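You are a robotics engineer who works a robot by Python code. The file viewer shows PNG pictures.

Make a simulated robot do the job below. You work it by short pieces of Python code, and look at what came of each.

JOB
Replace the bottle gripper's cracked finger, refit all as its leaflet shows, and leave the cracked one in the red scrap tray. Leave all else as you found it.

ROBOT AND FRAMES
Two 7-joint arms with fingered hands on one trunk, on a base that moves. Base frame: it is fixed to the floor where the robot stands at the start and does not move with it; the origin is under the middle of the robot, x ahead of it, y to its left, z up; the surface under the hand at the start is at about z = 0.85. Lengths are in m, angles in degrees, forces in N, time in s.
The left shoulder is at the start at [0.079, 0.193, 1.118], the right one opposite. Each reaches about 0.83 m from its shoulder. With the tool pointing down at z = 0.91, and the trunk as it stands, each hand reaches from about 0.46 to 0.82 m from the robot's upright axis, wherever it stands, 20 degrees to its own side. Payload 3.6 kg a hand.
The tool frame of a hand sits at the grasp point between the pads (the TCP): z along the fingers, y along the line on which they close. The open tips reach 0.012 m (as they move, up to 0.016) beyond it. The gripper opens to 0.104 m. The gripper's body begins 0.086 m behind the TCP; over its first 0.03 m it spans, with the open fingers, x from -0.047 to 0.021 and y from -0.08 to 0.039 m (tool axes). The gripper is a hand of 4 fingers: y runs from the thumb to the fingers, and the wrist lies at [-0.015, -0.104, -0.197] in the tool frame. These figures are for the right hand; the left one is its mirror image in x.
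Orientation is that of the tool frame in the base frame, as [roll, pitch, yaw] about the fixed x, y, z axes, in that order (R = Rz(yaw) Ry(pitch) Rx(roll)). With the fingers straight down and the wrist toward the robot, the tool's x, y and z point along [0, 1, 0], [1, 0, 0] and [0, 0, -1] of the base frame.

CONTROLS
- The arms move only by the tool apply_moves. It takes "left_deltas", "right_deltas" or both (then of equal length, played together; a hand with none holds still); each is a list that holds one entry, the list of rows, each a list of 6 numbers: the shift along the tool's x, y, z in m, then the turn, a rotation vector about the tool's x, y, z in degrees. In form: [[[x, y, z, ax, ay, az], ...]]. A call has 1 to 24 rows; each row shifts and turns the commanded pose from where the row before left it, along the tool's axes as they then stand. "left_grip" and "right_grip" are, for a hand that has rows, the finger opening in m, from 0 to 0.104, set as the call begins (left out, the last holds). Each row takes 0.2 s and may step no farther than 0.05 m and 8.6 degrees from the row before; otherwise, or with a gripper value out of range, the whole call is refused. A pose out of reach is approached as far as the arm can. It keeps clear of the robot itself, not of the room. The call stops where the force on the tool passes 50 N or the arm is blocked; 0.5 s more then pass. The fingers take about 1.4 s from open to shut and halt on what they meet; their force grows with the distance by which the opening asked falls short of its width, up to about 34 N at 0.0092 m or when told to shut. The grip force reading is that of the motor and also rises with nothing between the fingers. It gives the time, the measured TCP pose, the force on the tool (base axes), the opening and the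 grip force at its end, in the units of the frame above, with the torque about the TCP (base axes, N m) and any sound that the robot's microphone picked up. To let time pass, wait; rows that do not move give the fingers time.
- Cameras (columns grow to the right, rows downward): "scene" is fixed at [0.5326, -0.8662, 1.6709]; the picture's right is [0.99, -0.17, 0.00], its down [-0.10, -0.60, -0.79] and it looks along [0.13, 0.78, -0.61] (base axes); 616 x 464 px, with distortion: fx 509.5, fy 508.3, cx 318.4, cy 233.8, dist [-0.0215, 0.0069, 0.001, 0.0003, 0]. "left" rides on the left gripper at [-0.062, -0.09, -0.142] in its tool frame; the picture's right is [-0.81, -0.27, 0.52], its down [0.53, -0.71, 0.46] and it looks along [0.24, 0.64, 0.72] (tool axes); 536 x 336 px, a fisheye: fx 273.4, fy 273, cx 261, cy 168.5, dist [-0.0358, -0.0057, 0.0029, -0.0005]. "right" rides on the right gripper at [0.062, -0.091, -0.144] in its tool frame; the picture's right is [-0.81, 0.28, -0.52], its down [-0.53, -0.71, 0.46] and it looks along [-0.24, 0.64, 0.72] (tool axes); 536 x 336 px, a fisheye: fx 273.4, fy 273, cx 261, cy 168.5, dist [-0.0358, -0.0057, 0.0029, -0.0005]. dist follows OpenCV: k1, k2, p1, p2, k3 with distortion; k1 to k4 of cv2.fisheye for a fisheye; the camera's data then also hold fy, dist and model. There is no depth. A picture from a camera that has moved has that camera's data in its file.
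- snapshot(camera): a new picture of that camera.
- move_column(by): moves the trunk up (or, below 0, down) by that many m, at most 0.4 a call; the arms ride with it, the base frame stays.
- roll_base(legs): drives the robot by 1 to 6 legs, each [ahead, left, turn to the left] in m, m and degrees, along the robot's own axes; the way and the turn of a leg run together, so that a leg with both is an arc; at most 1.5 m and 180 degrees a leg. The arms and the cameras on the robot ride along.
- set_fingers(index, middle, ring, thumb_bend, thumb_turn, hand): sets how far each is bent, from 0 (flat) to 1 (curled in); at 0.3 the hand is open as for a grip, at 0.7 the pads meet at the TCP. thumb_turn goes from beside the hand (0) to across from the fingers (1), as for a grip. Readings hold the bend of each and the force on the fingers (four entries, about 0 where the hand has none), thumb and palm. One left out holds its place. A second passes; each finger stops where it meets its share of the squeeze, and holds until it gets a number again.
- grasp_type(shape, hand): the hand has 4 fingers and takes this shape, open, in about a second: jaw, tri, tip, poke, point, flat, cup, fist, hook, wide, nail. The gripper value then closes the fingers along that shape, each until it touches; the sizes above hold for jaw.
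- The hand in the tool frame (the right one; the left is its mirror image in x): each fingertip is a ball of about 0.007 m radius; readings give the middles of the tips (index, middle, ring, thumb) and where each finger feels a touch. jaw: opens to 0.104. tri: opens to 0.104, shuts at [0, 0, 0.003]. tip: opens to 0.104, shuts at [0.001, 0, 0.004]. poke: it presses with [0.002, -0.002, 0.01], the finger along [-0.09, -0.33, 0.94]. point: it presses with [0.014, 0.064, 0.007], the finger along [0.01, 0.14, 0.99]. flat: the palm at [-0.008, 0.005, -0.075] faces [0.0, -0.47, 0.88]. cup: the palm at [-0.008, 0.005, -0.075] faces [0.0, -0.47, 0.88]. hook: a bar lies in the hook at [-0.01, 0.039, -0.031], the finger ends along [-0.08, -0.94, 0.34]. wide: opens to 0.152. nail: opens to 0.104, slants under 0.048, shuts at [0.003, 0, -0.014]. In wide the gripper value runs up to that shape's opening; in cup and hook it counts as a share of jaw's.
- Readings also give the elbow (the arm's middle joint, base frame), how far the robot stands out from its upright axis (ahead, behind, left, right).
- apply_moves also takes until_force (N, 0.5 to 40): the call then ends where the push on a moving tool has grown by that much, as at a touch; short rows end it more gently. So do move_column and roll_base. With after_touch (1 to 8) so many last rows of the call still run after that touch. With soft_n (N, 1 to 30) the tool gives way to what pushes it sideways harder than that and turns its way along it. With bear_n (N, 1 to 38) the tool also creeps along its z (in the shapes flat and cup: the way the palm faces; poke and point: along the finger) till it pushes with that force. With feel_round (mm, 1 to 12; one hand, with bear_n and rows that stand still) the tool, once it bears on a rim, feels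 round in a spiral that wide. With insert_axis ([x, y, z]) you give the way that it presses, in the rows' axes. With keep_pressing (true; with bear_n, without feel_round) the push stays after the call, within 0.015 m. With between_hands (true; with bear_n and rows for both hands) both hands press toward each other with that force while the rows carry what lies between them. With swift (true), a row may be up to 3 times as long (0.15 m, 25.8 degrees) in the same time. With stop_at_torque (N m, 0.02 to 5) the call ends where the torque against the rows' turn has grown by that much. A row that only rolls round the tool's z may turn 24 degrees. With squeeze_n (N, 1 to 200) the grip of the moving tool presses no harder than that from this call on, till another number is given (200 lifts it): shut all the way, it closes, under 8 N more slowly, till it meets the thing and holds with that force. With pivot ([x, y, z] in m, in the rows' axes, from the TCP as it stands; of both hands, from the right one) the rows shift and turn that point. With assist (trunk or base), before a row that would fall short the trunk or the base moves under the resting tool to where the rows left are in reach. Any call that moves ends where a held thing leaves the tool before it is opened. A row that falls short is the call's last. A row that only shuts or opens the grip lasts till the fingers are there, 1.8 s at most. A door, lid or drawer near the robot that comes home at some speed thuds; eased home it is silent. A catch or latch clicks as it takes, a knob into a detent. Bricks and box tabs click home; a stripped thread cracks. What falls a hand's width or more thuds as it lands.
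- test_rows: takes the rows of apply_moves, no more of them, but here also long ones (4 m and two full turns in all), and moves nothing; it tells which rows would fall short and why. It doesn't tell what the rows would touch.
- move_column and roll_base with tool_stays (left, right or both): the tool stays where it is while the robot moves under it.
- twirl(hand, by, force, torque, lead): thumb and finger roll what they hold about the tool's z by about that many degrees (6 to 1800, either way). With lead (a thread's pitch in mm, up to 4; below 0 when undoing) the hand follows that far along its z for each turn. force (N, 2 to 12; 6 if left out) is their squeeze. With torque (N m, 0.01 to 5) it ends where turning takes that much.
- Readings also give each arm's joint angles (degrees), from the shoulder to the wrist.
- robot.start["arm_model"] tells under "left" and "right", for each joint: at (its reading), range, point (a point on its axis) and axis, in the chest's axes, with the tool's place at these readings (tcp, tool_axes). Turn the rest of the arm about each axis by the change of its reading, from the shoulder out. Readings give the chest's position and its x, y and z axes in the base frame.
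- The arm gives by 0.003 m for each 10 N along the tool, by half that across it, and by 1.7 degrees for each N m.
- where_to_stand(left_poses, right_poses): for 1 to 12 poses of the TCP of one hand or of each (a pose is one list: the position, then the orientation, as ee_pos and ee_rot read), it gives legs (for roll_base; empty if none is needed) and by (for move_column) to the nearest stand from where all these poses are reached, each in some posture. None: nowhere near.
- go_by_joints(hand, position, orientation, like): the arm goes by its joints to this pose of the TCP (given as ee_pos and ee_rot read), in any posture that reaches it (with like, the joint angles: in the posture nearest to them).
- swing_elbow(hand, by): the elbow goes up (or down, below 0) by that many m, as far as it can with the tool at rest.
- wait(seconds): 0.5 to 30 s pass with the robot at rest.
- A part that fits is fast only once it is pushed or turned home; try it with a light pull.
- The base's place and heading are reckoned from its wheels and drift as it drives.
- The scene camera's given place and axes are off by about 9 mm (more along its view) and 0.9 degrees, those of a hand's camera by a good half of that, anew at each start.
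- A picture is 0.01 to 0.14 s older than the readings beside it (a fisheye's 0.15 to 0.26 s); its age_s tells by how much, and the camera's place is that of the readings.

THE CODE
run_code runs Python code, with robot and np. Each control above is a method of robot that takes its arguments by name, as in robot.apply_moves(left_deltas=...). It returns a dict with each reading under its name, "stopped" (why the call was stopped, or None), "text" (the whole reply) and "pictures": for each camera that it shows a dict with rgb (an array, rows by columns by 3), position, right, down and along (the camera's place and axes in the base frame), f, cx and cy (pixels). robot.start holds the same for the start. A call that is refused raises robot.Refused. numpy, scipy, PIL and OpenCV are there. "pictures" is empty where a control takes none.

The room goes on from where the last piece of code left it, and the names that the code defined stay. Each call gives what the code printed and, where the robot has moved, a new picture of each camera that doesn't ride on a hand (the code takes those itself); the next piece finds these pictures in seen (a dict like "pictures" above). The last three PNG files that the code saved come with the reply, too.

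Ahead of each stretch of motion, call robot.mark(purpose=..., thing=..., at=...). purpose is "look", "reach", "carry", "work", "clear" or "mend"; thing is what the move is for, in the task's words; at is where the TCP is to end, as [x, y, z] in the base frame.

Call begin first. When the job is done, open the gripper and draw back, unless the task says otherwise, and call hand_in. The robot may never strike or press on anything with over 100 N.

Request:
begin()

```text
The code runs in /workdir/runs/start0.
time: 0.0
left_ee_pos: [0.3158, 0.4179, 1.2554]
left_ee_rot: [-179.9, -0.1, 90.1]
left_contact_force: [-0.7, 0.2, -1.5]
left_moment: [0.02, -0.02, 0.0]
left_grip_width: 0.1036
left_gripper_force: 0.1
left_shape: jaw
left_bend: [0.3, 0.3, 0.3, 0.3, 0.97]
left_finger forces: [0.0, 0.0, 0.0, 0.0, 0.1, 0.0]
left_fingertips: [[-0.0063, 0.0581, 0.0029], [0.0107, 0.0589, 0.0038], [0.0281, 0.0602, 0.0], [-0.0003, -0.0588, 0.0018]]
left_joint angles: [71.0, 117.9, 7.9, 99.4, 119.3, -94.8, 12.0]
left_elbow: [0.0072, 0.4658, 1.25]
right_ee_pos: [0.4191, -0.016, 1.2554]
right_ee_rot: [-179.9, 0.0, 90.0]
right_contact_force: [0.6, 0.5, -0.6]
right_moment: [0.0, -0.01, 0.0]
right_grip_width: 0.1038
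right_gripper_force: 0.1
right_shape: jaw
right_bend: [0.3, 0.3, 0.3, 0.3, 0.97]
right_finger forces: [0.0, 0.1, 0.0, 0.0, 0.0, 0.0]
right_fingertips: [[0.0061, 0.0588, 0.0029], [-0.0108, 0.0593, 0.003], [-0.0278, 0.0591, -0.0008], [-0.0003, -0.0591, 0.002]]
right_joint angles: [156.6, 20.6, -64.2, 97.3, -88.6, 115.2, -103.4]
right_elbow: [0.3189, -0.2786, 1.3009]
trunk travel left (down, up): [-0.35, 0.186]
robot x, y, heading: [-0.0004, -0.0028, -0.1]
stands out: [0.496, 0.273, 0.537, 0.348]
chest position: [0.0618, -0.0001, 1.1272]
chest axes: [[0.8515, 0.0, -0.5243], [0.0, 1.0, 0.0], [0.5243, 0.0, 0.8515]]
at 0 s; pictures: scene
```

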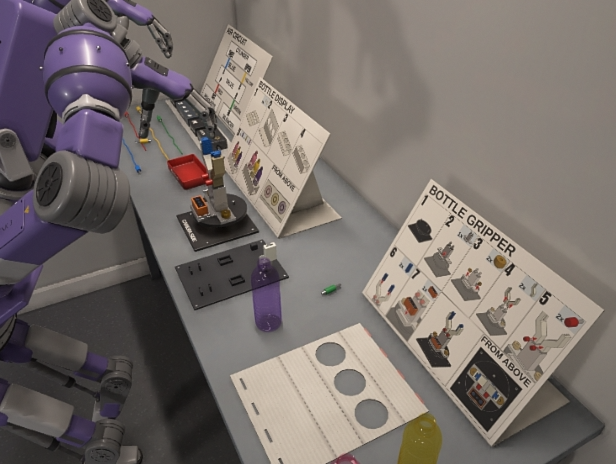

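```python
import numpy as np, cv2
from PIL import Image
print(robot.start.keys())
print(robot.start['arm_model'])
P={}
for c in ['scene','left','right']:
    r=robot.snapshot(camera=c)
    print(r.keys())
    p=r['pictures'][c]; P[c]=p
    print({k:v for k,v in p.items() if k!='rgb'})
    im=Image.fromarray(p['rgb']); im=im.resize((im.width*2,im.height*2),Image.LANCZOS); im.save(f'{c}.png')
```

```text
dict_keys(['stopped', 'text', 'time', 'left_ee_pos', 'left_ee_rot', 'left_contact_force', 'left_moment', 'left_grip_width', 'left_gripper_force', 'left_shape', 'left_bend', 'left_finger forces', 'left_fingertips', 'left_joint angles', 'left_elbow', 'right_ee_pos', 'right_ee_rot', 'right_contact_force', 'right_moment', 'right_grip_width', 'right_gripper_force', 'right_shape', 'right_bend', 'right_finger forces', 'right_fingertips', 'right_joint angles', 'right_elbow', 'trunk travel left (down, up)', 'robot x, y, heading', 'stands out', 'chest position', 'chest axes', 'pictures', 'arm_model'])
{'left': {'at': [71.04, 117.89, 7.89, 99.37, 119.28, -94.85, 12.01], 'range': [[-66.0, 170.0], [-23.0, 147.0], [-147.0, 147.0], [2.0, 144.0], [-164.0, 164.0], [-115.0, 115.0], [-172.0, 172.0]], 'point': [[0.02, 0.1246, 0.0], [0.02, 0.1926, 0.0], [-0.0214, 0.2753, 0.0142], [-0.112, 0.4665, 0.0759], [-0.0982, 0.4725, 0.1714], [-0.0441, 0.432, 0.3552], [0.0071, 0.432, 0.3351]], 'axis': [[0.0, -1.0, 0.0], [0.3249, 0.0, 0.9458], [0.4423, -0.8839, -0.152], [0.8726, 0.4633, -0.1547], [-0.2764, 0.2072, -0.9384], [-0.0755, -0.9781, -0.1938], [-0.9313, -0.0003, 0.3642]], 'slides': [False, False, False, False, False, False, False], 'tcp': [0.1483, 0.417, 0.242], 'tool_axes': [[-0.0003, 1.0, -0.0001], [0.8514, 0.0003, 0.5246], [0.5246, 0.0001, -0.8514]]}, 'right': {'at': [156.61, 20.6, -64.16, 97.35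, -88.63, 115.16, -103.37], 'range': [[-66.0, 170.0], [-23.0, 147.0], [-147.0, 147.0], [2.0, 144.0], [-164.0, 164.0], [-115.0, 115.0], [-172.0, 172.0]], 'point': [[0.02, -0.1246, 0.0], [0.02, -0.1926, 0.0], [0.0548, -0.2255, 0.0804], [0.128, -0.2778, 0.2816], [0.1082, -0.2037, 0.3404], [0.0457, -0.0312, 0.4089], [0.0969, -0.0312, 0.3889]], 'axis': [[0.0, -1.0, 0.0], [0.9178, 0.0, -0.3971], [0.3717, -0.3518, 0.8591], [-0.8869, -0.408, 0.2166], [-0.3195, 0.8806, 0.35], [-0.3546, 0.2314, -0.9059], [0.9312, 0.0, -0.3645]], 'slides': [False, False, False, False, False, False, False], 'tcp': [0.238, -0.0162, 0.2957], 'tool_axes': [[0.0001, 1.0, 0.0001], [0.8515, -0.0001, 0.5243], [0.5243, 0.0, -0.8515]]}}
dict_keys(['stopped', 'text', 'taken', 'pictures'])
{'position': array([ 0.5326, -0.8662,  1.6709]), 'right': array([ 0.9862, -0.1655,  0.    ]), 'down': array([-0.1011, -0.6026, -0.7916]), 'along': array([ 0.131 ,  0.7807, -0.611 ]), 'f': 509.5, 'cx': 318.4, 'cy': 233.8, 'fy': 508.3, 'dist': array([-0.0215,  0.0069,  0.001 ,  0.0003,  0.    ]), 'model': 'radial', 'age_s': 0.038}
dict_keys(['stopped', 'text', 'taken', 'pictures'])
{'position': array([0.2253, 0.3548, 1.3979]), 'right': array([-0.2747, -0.8106, -0.5171]), 'down': array([-0.7132,  0.5324, -0.4558]), 'along': array([ 0.6449,  0.2436, -0.7245]), 'f': 273.4, 'cx': 261.0, 'cy': 168.5, 'fy': 273.0, 'dist': array([-0.0358, -0.0057,  0.0029, -0.0005]), 'model': 'fisheye', 'age_s': 0.217}
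dict_keys(['stopped', 'text', 'taken', 'pictures'])
{'position': array([0.3282, 0.0461, 1.3989]), 'right': array([ 0.2758, -0.8096,  0.5181]), 'down': array([-0.7128, -0.5339, -0.4549]), 'along': array([ 0.645 , -0.2438, -0.7243]), 'f': 273.4, 'cx': 261.0, 'cy': 168.5, 'fy': 273.0, 'dist': array([-0.0358, -0.0057,  0.0029, -0.0005]), 'model': 'fisheye', 'age_s': 0.22}
at 0 s; pictures: scene.png, left.png, right.png
```

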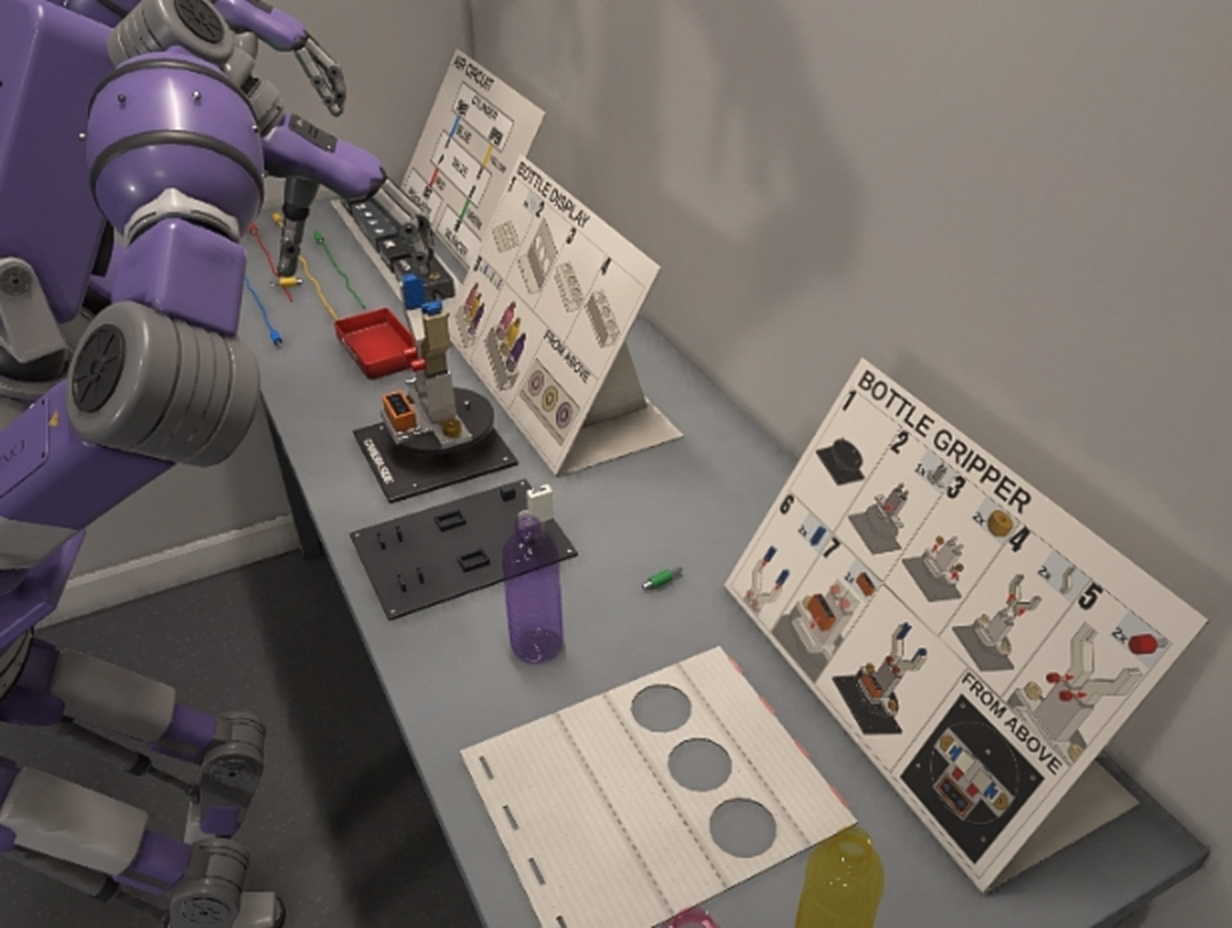

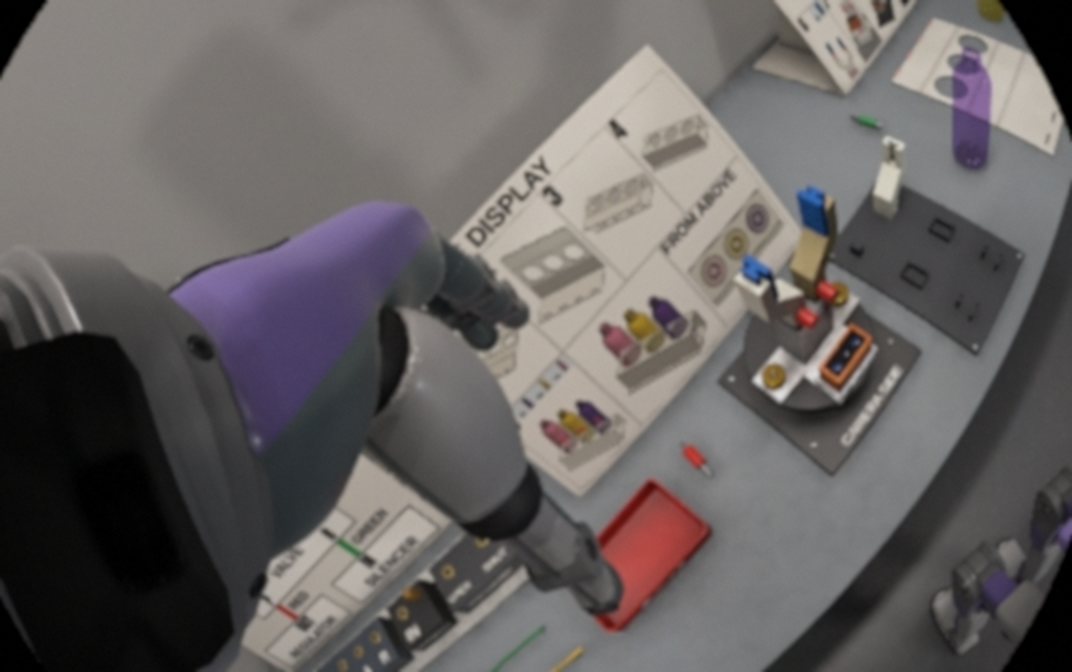

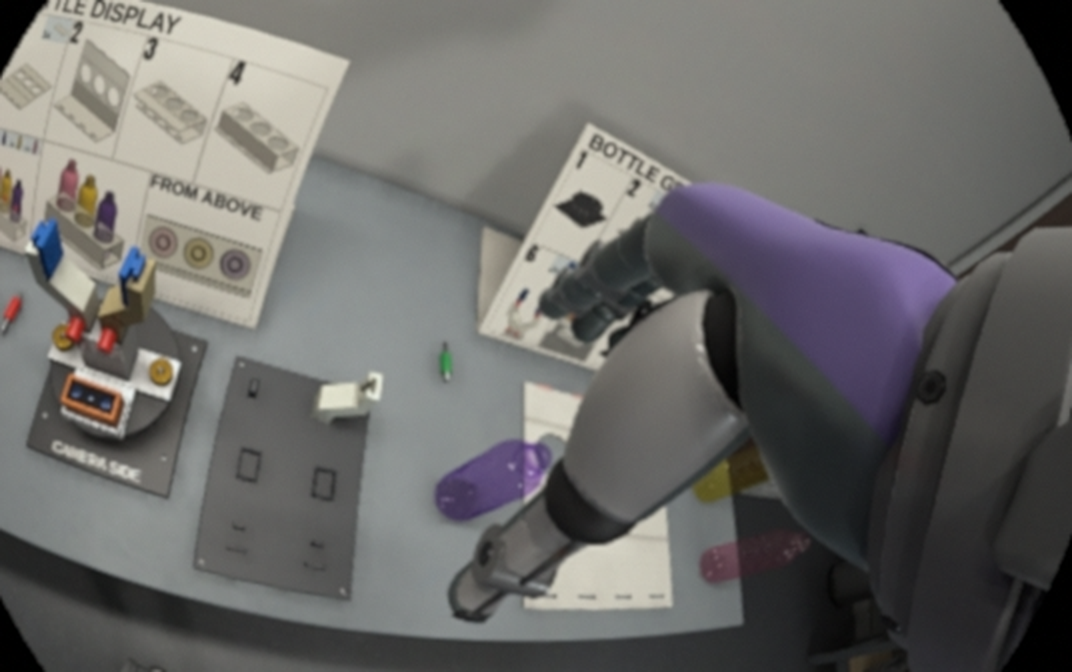

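```python
def snap(c,n=1):
    ims=[]
    for i in range(n):
        p=robot.snapshot(camera=c)['pictures'][c]; ims.append(p['rgb'].astype(np.float32))
    p=dict(p); p['rgb']=np.clip(np.mean(ims,0)+.5,0,255).astype(np.uint8); p['f32']=np.mean(ims,0)
    return p
def crop(p,x0,y0,x1,y1,s,name,gam=1.0):
    a=p['rgb'][y0:y1,x0:x1]
    a=(255*(a/255.)**gam).astype(np.uint8)
    im=Image.fromarray(a).resize((int((x1-x0)*s),int((y1-y0)*s)),Image.BICUBIC); im.save(name); return im
S0=snap('scene',8); L0=snap('left',8); R0=snap('right',8)
src=np.float32([[431.5,179.5],[604,310],[493,446],[362,292]])
dst=np.float32([[0,0],[1500,0],[1500,1100],[0,1100]])
H=cv2.getPerspectiveTransform(src,dst)
w=cv2.warpPerspective(S0['rgb'],H,(1500,1100),flags=cv2.INTER_CUBIC)
Image.fromarray(w).save('leaf.png')
crop(S0,160,120,310,330,6,'a.png')
crop(R0,0,90,220,310,5,'b.png')
```

```text
at 0 s; pictures: leaf.png, a.png, b.png
```

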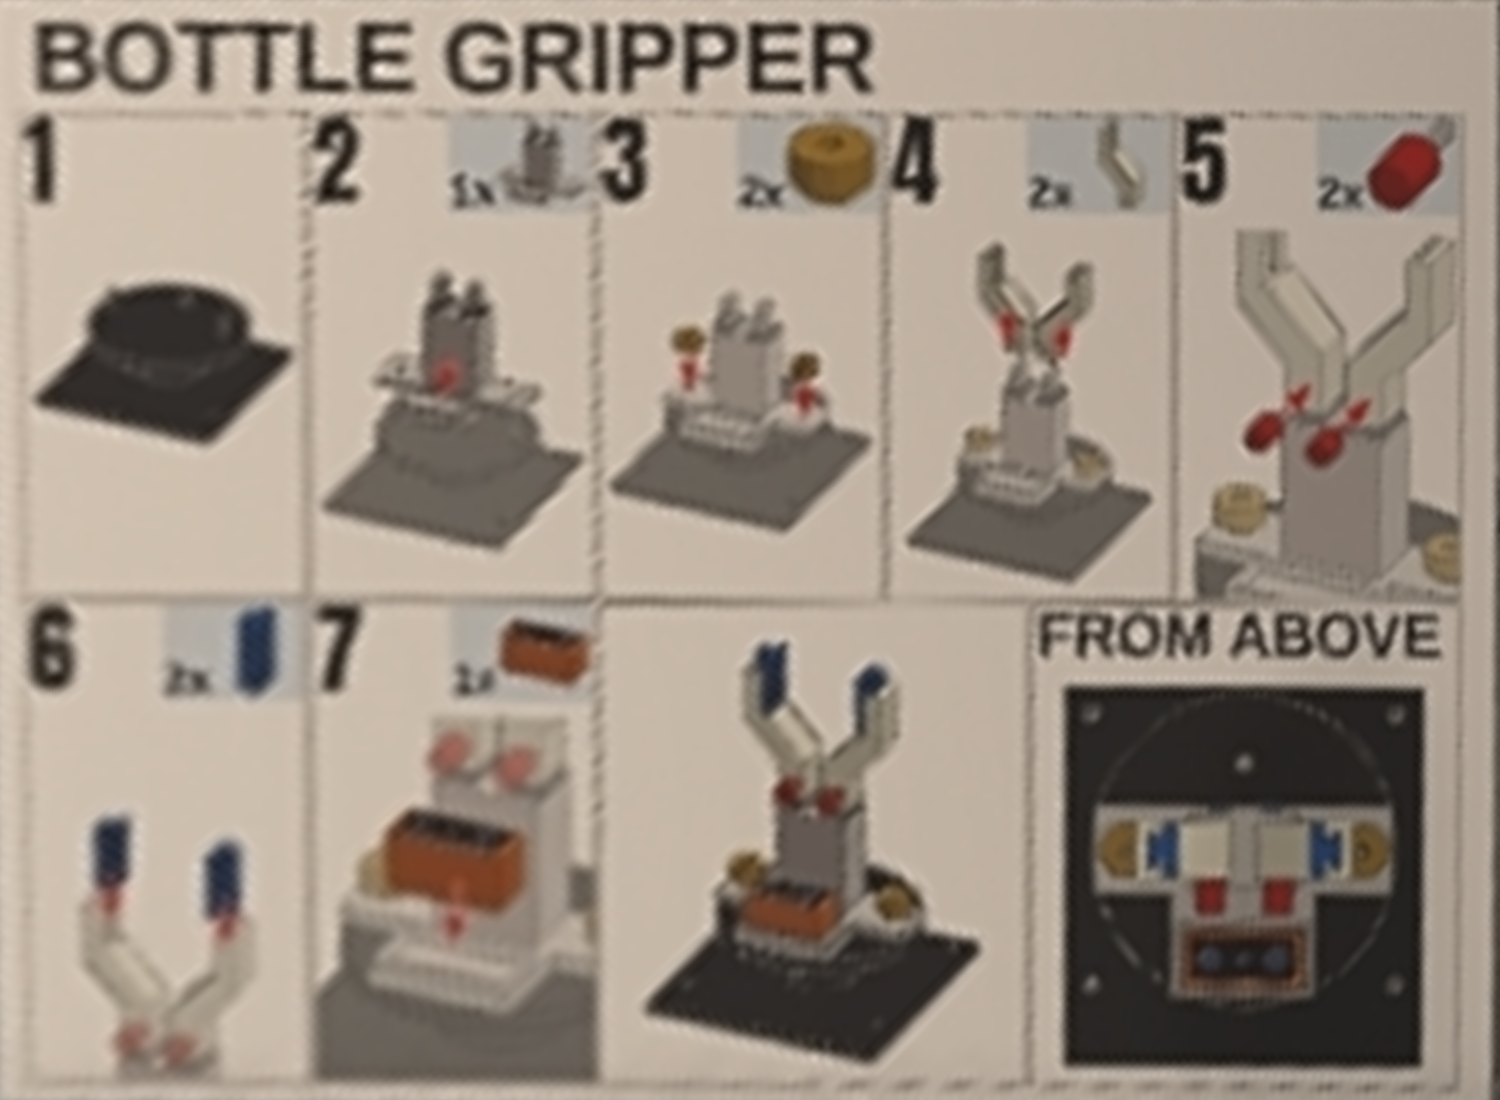

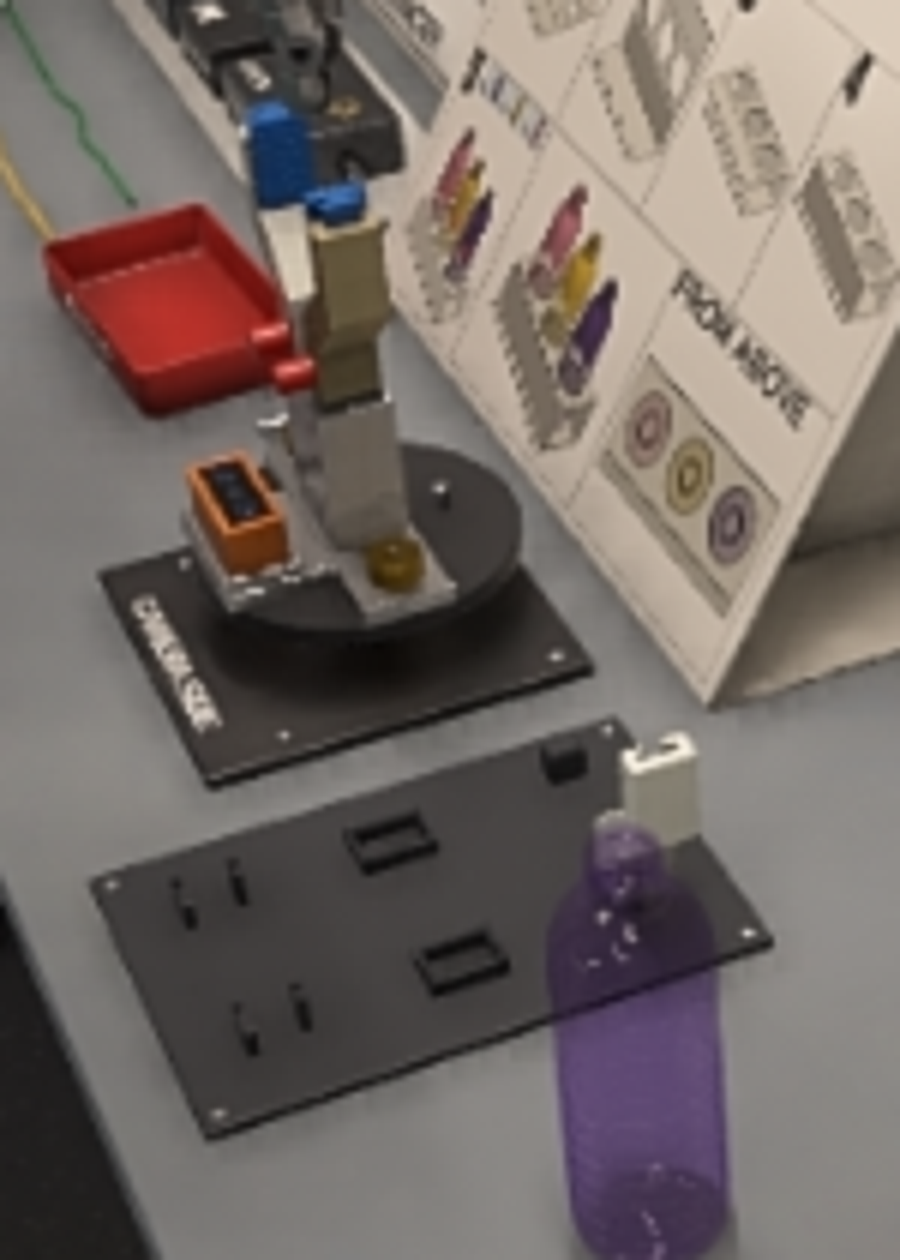

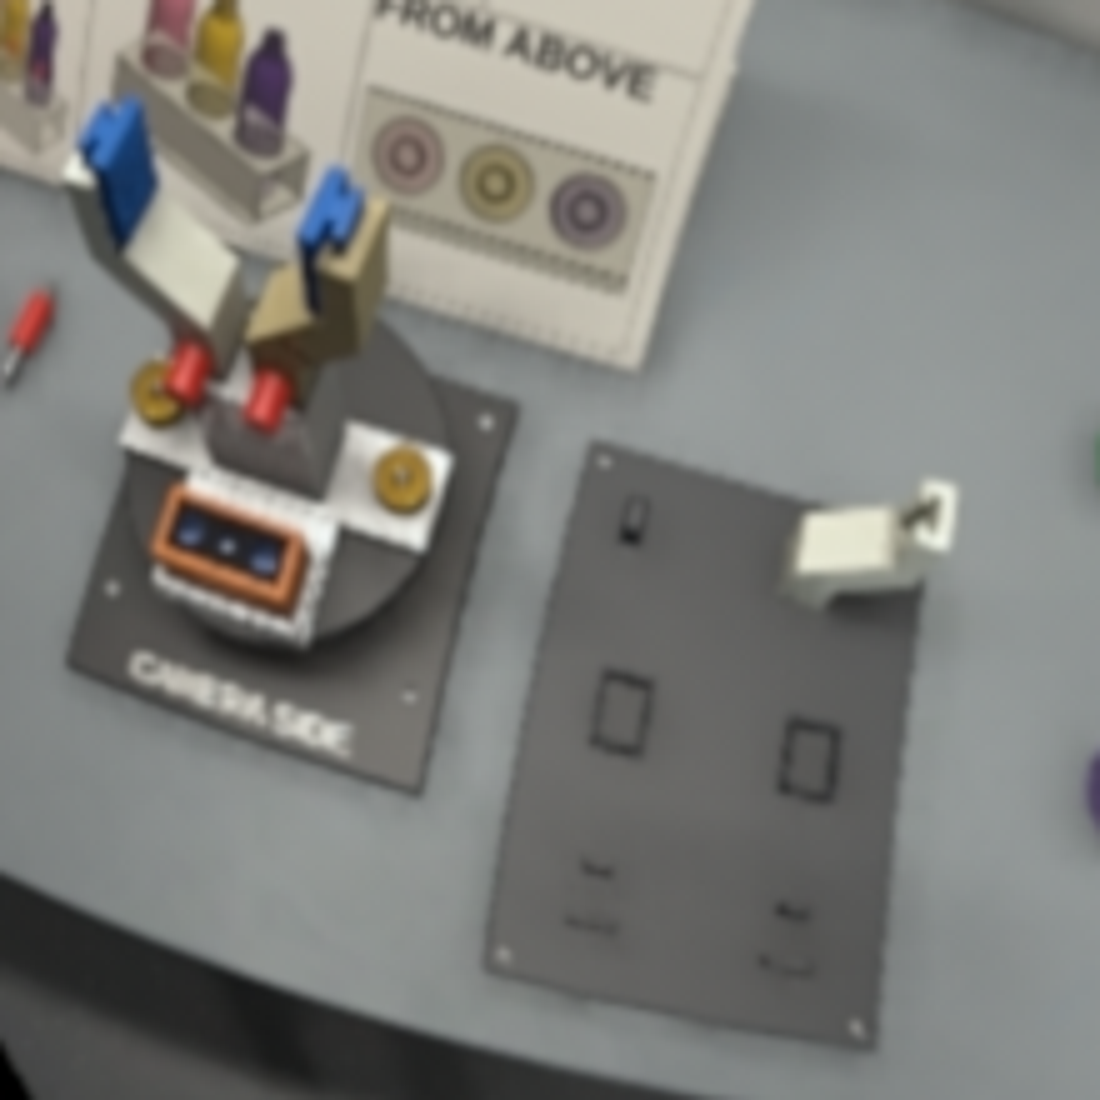

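```python
from scipy.spatial.transform import Rotation as Rot
from scipy.optimize import least_squares
from PIL import ImageDraw
def K(p): return np.array([[p['f'],0,p['cx']],[0,p['fy'],p['cy']],[0,0,1.]])
def Rc(p):
    M=np.array([p['right'],p['down'],p['along']]).T
    U,_,V=np.linalg.svd(M); return U@V
def ray(p,uv):
    uv=np.array(uv,float).reshape(-1,1,2)
    if p['model']=='fisheye': n=cv2.fisheye.undistortPoints(uv,K(p),np.array(p['dist'],float))
    else: n=cv2.undistortPoints(uv,K(p),np.array(p['dist'],float))
    d=np.c_[n.reshape(-1,2),np.ones(len(n))]@Rc(p).T
    return d/np.linalg.norm(d,axis=1,keepdims=True)
def proj(p,X):
    X=np.array(X,float).reshape(-1,3); c=(X-p['position'])@Rc(p)
    if p['model']=='fisheye':
        r=np.hypot(c[:,0],c[:,1]); th=np.arctan2(r,c[:,2]); k=p['dist']
        td=th*(1+k[0]*th**2+k[1]*th**4+k[2]*th**6+k[3]*th**8)
        return np.c_[p['f']*td*c[:,0]/(r+1e-12)+p['cx'],p['fy']*td*c[:,1]/(r+1e-12)+p['cy']]
    return cv2.projectPoints(c,np.zeros(3),np.zeros(3),K(p),np.array(p['dist'],float))[0].reshape(-1,2)
def onz(p,uv,z):
    d=ray(p,uv); t=(z-p['position'][2])/d[:,2]; return p['position']+d*t[:,None]
def tri(obs):
    A=np.zeros((3,3));b=np.zeros(3)
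    for p,uv in obs:
        d=ray(p,uv)[0]; M=np.eye(3)-np.outer(d,d); A+=M; b+=M@p['position']
    X=np.linalg.solve(A,b)
    return X,[np.round(proj(p,X)[0]-uv,1).tolist() for p,uv in obs]
def gcrop(p,x0,y0,x1,y1,s,name,gam=1.0,step=10,pts=None,segs=None):
    a=p['f32'][y0:y1,x0:x1] if 'f32' in p else p['rgb'][y0:y1,x0:x1].astype(np.float32)
    a=(255*(np.clip(a,0,255)/255.)**gam)
    a=cv2.resize(a,None,fx=s,fy=s,interpolation=cv2.INTER_CUBIC)
    im=Image.fromarray(np.clip(a,0,255).astype(np.uint8)); d=ImageDraw.Draw(im)
    T=lambda u,v:((u-x0+.5)*s-.5,(v-y0+.5)*s-.5)
    for u in range(-(-x0//step)*step,x1,step):
        X=T(u,0)[0]; d.line([X,0,X,8],fill=(255,255,0)); d.text((X+2,8),str(u),fill=(255,255,0))
    for v in range(-(-y0//step)*step,y1,step):
        Y=T(0,v)[1]; d.line([0,Y,8,Y],fill=(255,255,0)); d.text((10,Y-5),str(v),fill=(255,255,0))
    if pts is not None:
        for u,v in pts:
            X,Y=T(u,v); d.ellipse([X-2,Y-2,X+2,Y+2],outline=(0,255,0))
    if segs is not None:
        for a_,b_ in segs: d.line([*T(*a_),*T(*b_)],fill=(0,255,0))
    if name: im.save(name)
    return im
np.set_printoptions(precision=4,suppress=True,linewidth=150)
gcrop(L0,330,50,530,250,6,'a.png')
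gcrop(S0,180,130,260,240,11,'b.png',gam=.8)
gcrop(R0,0,100,110,230,9,'c.png',gam=.8)
```

```text
at 0 s; pictures: a.png, b.png, c.png
```

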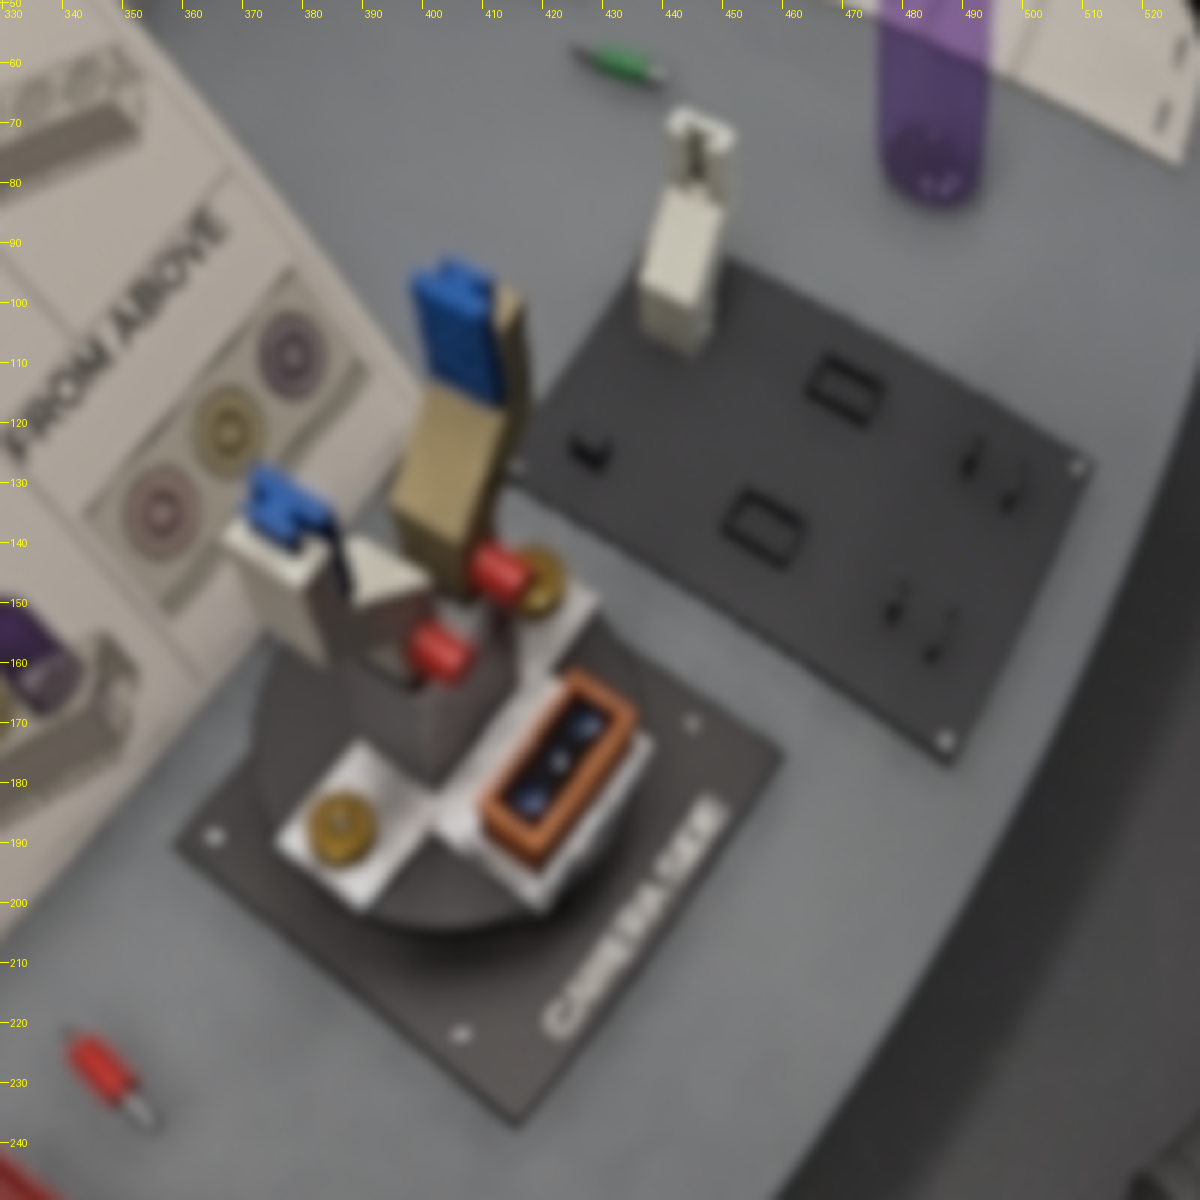

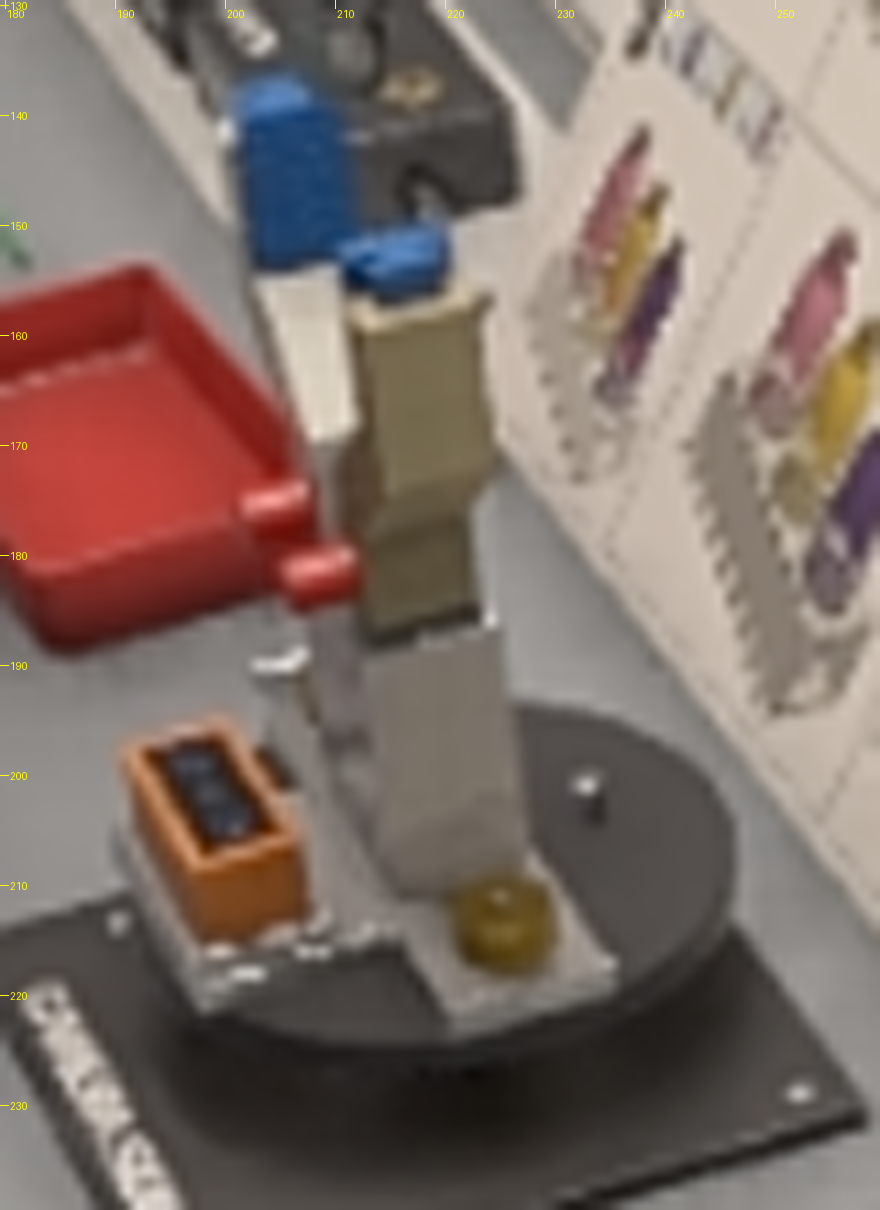

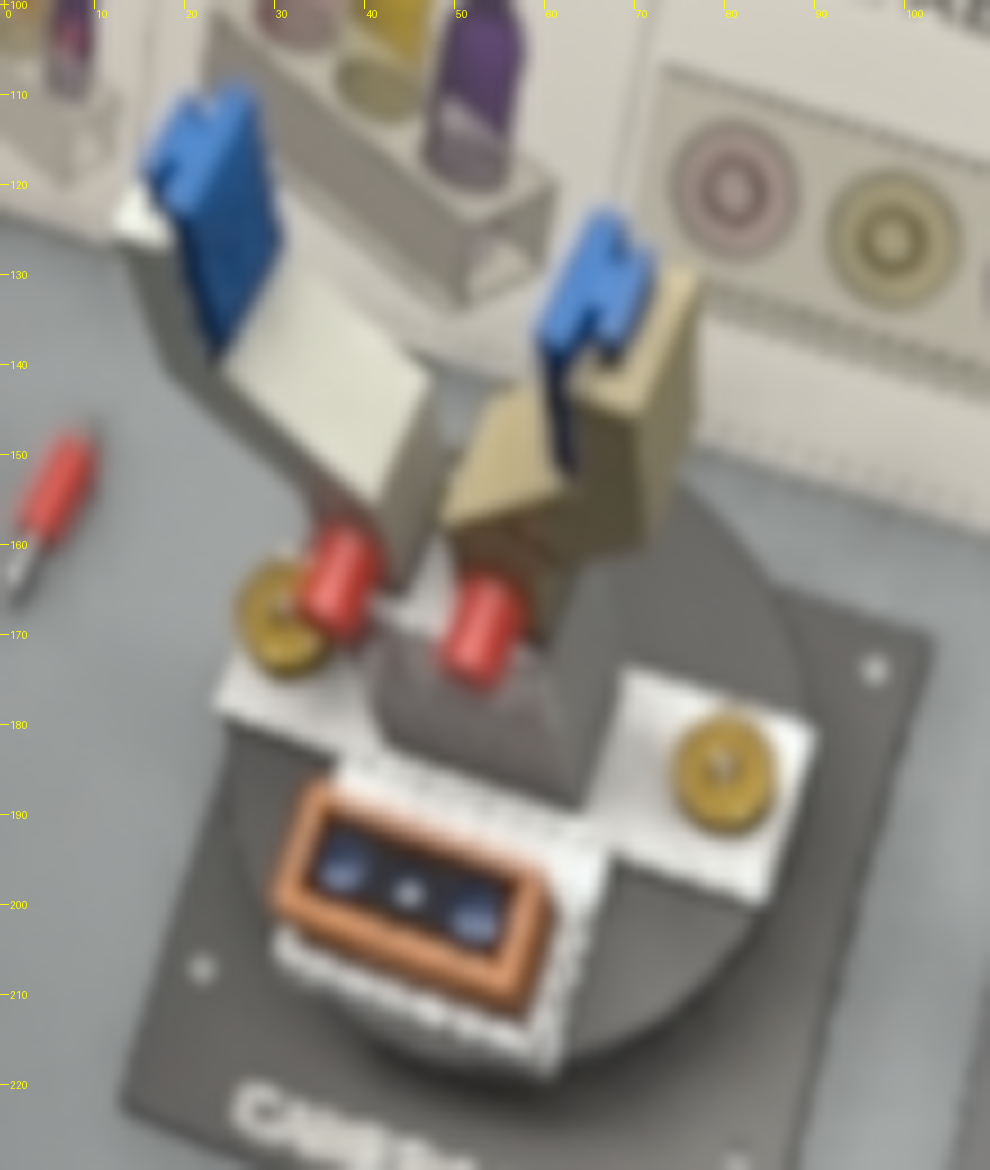

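```python
F={
'bRR':dict(S=(252.2,228.9),R=(96.7,173.8)),
'bRF':dict(S=(206.9,242.1),R=(81.2,228.6),L=(444.5,169.7)),
'bLF':dict(S=(190.3,213.3),R=(22,207.1),L=(406.4,221.5)),
'kLR':dict(S=(260.9,241.3),R=(120.2,181.8),L=(415.6,126.8)),
'kLF':dict(S=(178.3,267.1),R=(100.2,280.4),L=(487,172.7)),
'kRF':dict(S=(195.9,305.1),R=(170.6,294.8),L=(509,127.1)),
'led':dict(S=(198.7,201.8),L=(422.6,176),R=(45,198.7)),
'pinR':dict(S=(208.7,182),L=(412.7,144.7),R=(53.2,169.5)),
'pinL':dict(S=(204.7,176),L=(402.8,158),R=(37.2,164.3)),
'padR':dict(S=(215.3,152.3),L=(404.7,96.5),R=(65,131.3)),
'padL':dict(S=(204.5,138.2),L=(377,133.5),R=(21.8,115.8)),
'spare':dict(S=(269.3,244.3),L=(446.3,71),R=(186.7,192.7)),
'pockL':dict(S=(224.8,259.8),L=(456.7,137.3),R=(124,232.2)),
'pockR':dict(S=(236.6,279.8),L=(470.2,114.3),R=(161.5,241.7)),
'postL':dict(S=(253.5,245.3),L=(427.7,123),R=(126.6,191.8)),
}
C={'S':S0,'L':L0,'R':R0}
for k,v in F.items():
    X,e=tri([(C[c],np.array(uv)) for c,uv in v.items()]); print(k,X,e)
    if 'L' in v and 'R' in v: print('    LR',tri([(C[c],np.array(v[c])) for c in 'LR']))
```

```text
bRR [0.5365 0.1935 0.8788] [[-0.4, 0.3], [0.1, -0.6]]
bRF [0.4209 0.162  0.8717] [[-0.3, 1.4], [-2.5, -0.4], [-0.0, -2.3]]
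    LR (array([0.4242, 0.16  , 0.8559]), [[-0.6, -0.5], [-0.2, 0.9]])
bLF [0.3764 0.2929 0.8742] [[-0.2, 1.3], [-2.1, -0.5], [-0.0, -2.1]]
    LR (array([0.3783, 0.2939, 0.8603]), [[-0.6, -0.6], [-0.2, 0.9]])
kLR [0.5532 0.1474 0.867 ] [[-0.9, 1.8], [-2.2, 0.0], [-1.1, -2.8]]
    LR (array([0.5584, 0.1449, 0.8523]), [[-1.2, -1.0], [-0.5, 1.7]])
kLF [0.3552 0.0824 0.8677] [[0.4, 1.2], [-3.0, -0.2], [0.5, -2.2]]
    LR (array([0.3579, 0.0779, 0.8493]), [[-0.5, -0.4], [-0.1, 0.7]])
kRF [ 0.3995 -0.0502  0.8669] [[0.6, 1.0], [-2.9, 0.7], [0.1, -2.3]]
    LR (array([ 0.4042, -0.0593,  0.847 ]), [[-0.7, -0.5], [-0.1, 1.1]])
led [0.4094 0.2312 0.9477] [[-0.5, 1.8], [-0.4, -2.9], [-2.7, -0.8]]
    LR (array([0.412 , 0.2307, 0.9339]), [[-0.8, -0.7], [-0.3, 1.1]])
pinR [0.4427 0.2266 1.0055] [[-0.2, 1.9], [-0.6, -3.4], [-3.3, -0.3]]
    LR (array([0.4468, 0.2259, 0.9927]), [[-1.2, -1.1], [-0.5, 1.7]])
pinL [0.4324 0.2556 1.0062] [[-0.3, 2.0], [-0.7, -3.2], [-2.9, -0.7]]
    LR (array([0.4356, 0.2555, 0.9942]), [[-1.0, -1.0], [-0.4, 1.5]])
padR [0.4687 0.2117 1.0919] [[-0.3, 2.6], [-1.0, -3.8], [-3.5, -1.1]]
    LR (array([0.473 , 0.2106, 1.0814]), [[-1.2, -1.1], [-0.6, 1.7]])
padL [0.4432 0.2841 1.0932] [[-0.3, 2.8], [-1.9, -4.8], [-3.8, -0.5]]
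    LR (array([0.447 , 0.2844, 1.0819]), [[-1.9, -1.8], [-0.9, 2.7]])
spare [0.5688 0.0198 0.9562] [[-0.7, 2.2], [-0.8, -3.3], [-3.4, -0.1]]
    LR (array([0.5789, 0.012 , 0.937 ]), [[-1.2, -1.0], [-0.5, 1.8]])
pockL [0.4641 0.086  0.8713] [[-0.1, 1.5], [0.0, -2.6], [-3.0, -0.2]]
    LR (array([0.4702, 0.0812, 0.8518]), [[-0.7, -0.6], [-0.2, 1.1]])
pockR [0.489  0.0118 0.8701] [[-0.2, 1.5], [-0.1, -2.6], [-3.0, -0.1]]
    LR (array([0.4964, 0.0042, 0.8492]), [[-0.7, -0.6], [-0.2, 1.1]])
postL [0.5356 0.1216 0.8786] [[-0.2, 1.3], [-1.0, -2.8], [-2.6, 1.0]]
    LR (array([0.5417, 0.1188, 0.864 ]), [[-1.5, -1.3], [-0.6, 2.2]])
at 0 s; pictures: none, as the robot has not moved
```

```python
import json,pickle
ST={'r':robot.start}
def Rm(e): return Rot.from_euler('xyz',e,degrees=True).as_matrix()
def Eu(R): return Rot.from_matrix(R).as_euler('xyz',degrees=True)
def pose(h,r=None):
    r=r or ST['r']; return np.array(r[h+'_ee_pos'],float),Rm(r[h+'_ee_rot'])
def rows_from(poses,start):
    p,R=start; out=[]
    for q,Q in poses:
        out.append([*(R.T@(q-p)),*np.degrees(Rot.from_matrix(R.T@Q).as_rotvec())]); p,R=q,Q
    return [[float(x) for x in r] for r in out]
A0=np.radians(18.5)
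U=np.array([np.cos(A0),np.sin(A0),0]);V=np.array([-np.sin(A0),np.cos(A0),0]);Z=np.array([0,0,1.])
def frame(y,z):
    z=z/np.linalg.norm(z); y=y-z*(y@z); y/=np.linalg.norm(y); return np.array([np.cross(y,z),y,z]).T
def test(h,poses):
    r=robot.test_rows(**{h+'_deltas':[rows_from(poses,pose(h))]}); print(r['text'])
pad=np.array([0.471,0.211,1.085]); pin=np.array([0.445,0.226,0.995]); pock=np.array([0.468,0.083,0.895])
Rv=frame(V,-Z); Ru=frame(U,-Z)
def pinR(phi,th):
    phi,th=np.radians([phi,th]); y=-np.cos(phi)*V+np.sin(phi)*Z; n=np.sin(phi)*V+np.cos(phi)*Z
    if n[2]<0: n=-n
    return frame(y,np.cos(th)*U-np.sin(th)*n)
for R_ in (Rv,Ru):
    print(Eu(R_))
    test('right',[(pad+Z*.08,R_),(pad,R_),(pad+Z*.06,R_),(pock+Z*.2,R_),(pock,R_),(pock+Z*.08,R_),(pin-U*.06,pinR(135,35)),(pin,pinR(135,35)),(pin-U*.08-V*.2,pinR(135,35))])
fin=np.array([0.468,0.213,1.04]); spare=np.array([0.575,0.02,0.91])
tray=onz(L0,[(320,278)],0.855)[0]; print('tray',tray, onz(S0,[(188,171)],0.855))
test('left',[(fin+Z*.12,Ru),(fin,Ru),(fin+Z*.12,Ru),(tray+Z*.25,Ru),(tray+Z*.04,Ru),(tray+Z*.3,Ru),(spare+Z*.25,Ru),(spare,Ru)])
print('table edge',onz(S0,[(131,200),(150,252),(240,460)],0.85))
print('display',onz(S0,[(279,236),(341,218)],0.85),onz(L0,[(290,247)],0.85), tri([(S0,np.array((330,134.))),(L0,np.array((323.5,22.5))),(R0,np.array((174.5,30.5)))]))
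print('bottle',tri([(S0,np.array((264.,261.))),(L0,np.array((486.,22.)))]),onz(S0,[(268,322)],0.85))
gcrop(S0,120,0,260,160,7,'a.png',gam=.7)
```

```text
[ 180.     0.  -161.5]
right hand would fall short: row 1, 2, 3, 4, 5, 6, 7, 8, 9 (row 1: joint 7 at its end (1 is at the shoulder); short by 0.083 m and 36.0 degrees; another posture of the arm reaches the last pose; with assist the robot looks for a place from which the rows are in reach)
right fingertips at the last pose, as now bent (base frame): [[0.418, 0.054, 1.031], [0.431, 0.049, 1.041], [0.441, 0.04, 1.053], [0.448, -0.028, 0.952]]
[180.    0.  108.5]
right hand would fall short: row 7, 8, 9 (row 7: joint 5 at its end (1 is at the shoulder); short by 0.072 m and 44.0 degrees; another posture of the arm reaches the last pose; with assist the robot looks for a place from which the rows are in reach)
right fingertips at the last pose, as now bent (base frame): [[0.418, 0.054, 1.031], [0.431, 0.049, 1.041], [0.441, 0.04, 1.053], [0.448, -0.028, 0.952]]
tray [0.3658 0.5033 0.855 ] [[0.3585 0.5619 0.855 ]]
left hand would fall short: row 7, 8 (row 7: joint 2 at its end (1 is at the shoulder); short by 0.101 m and 0.0 degrees; another posture of the arm reaches the last pose; with assist the robot looks for a place from which the rows are in reach)
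left fingertips at the last pose, as now bent (base frame): [[0.631, 0.031, 0.909], [0.627, 0.047, 0.908], [0.623, 0.064, 0.912], [0.519, 0.0, 0.91]]
table edge [[ 0.1999  0.4312  0.85  ]
 [ 0.2766  0.1789  0.85  ]
 [ 0.476  -0.4089  0.85  ]]
display [[0.6051 0.1904 0.85  ]
 [0.7816 0.2426 0.85  ]] [[0.4655 0.5419 0.85  ]] (array([0.7382, 0.2062, 1.1171]), [[-0.9, 3.3], [-3.2, -4.4], [-2.7, 1.2]])
bottle (array([ 0.5495, -0.1231,  1.0352]), [[-1.4, 1.0], [-1.1, -0.9]]) [[ 0.55   -0.1067  0.85  ]]
at 0 s; pictures: scene, a.png
```

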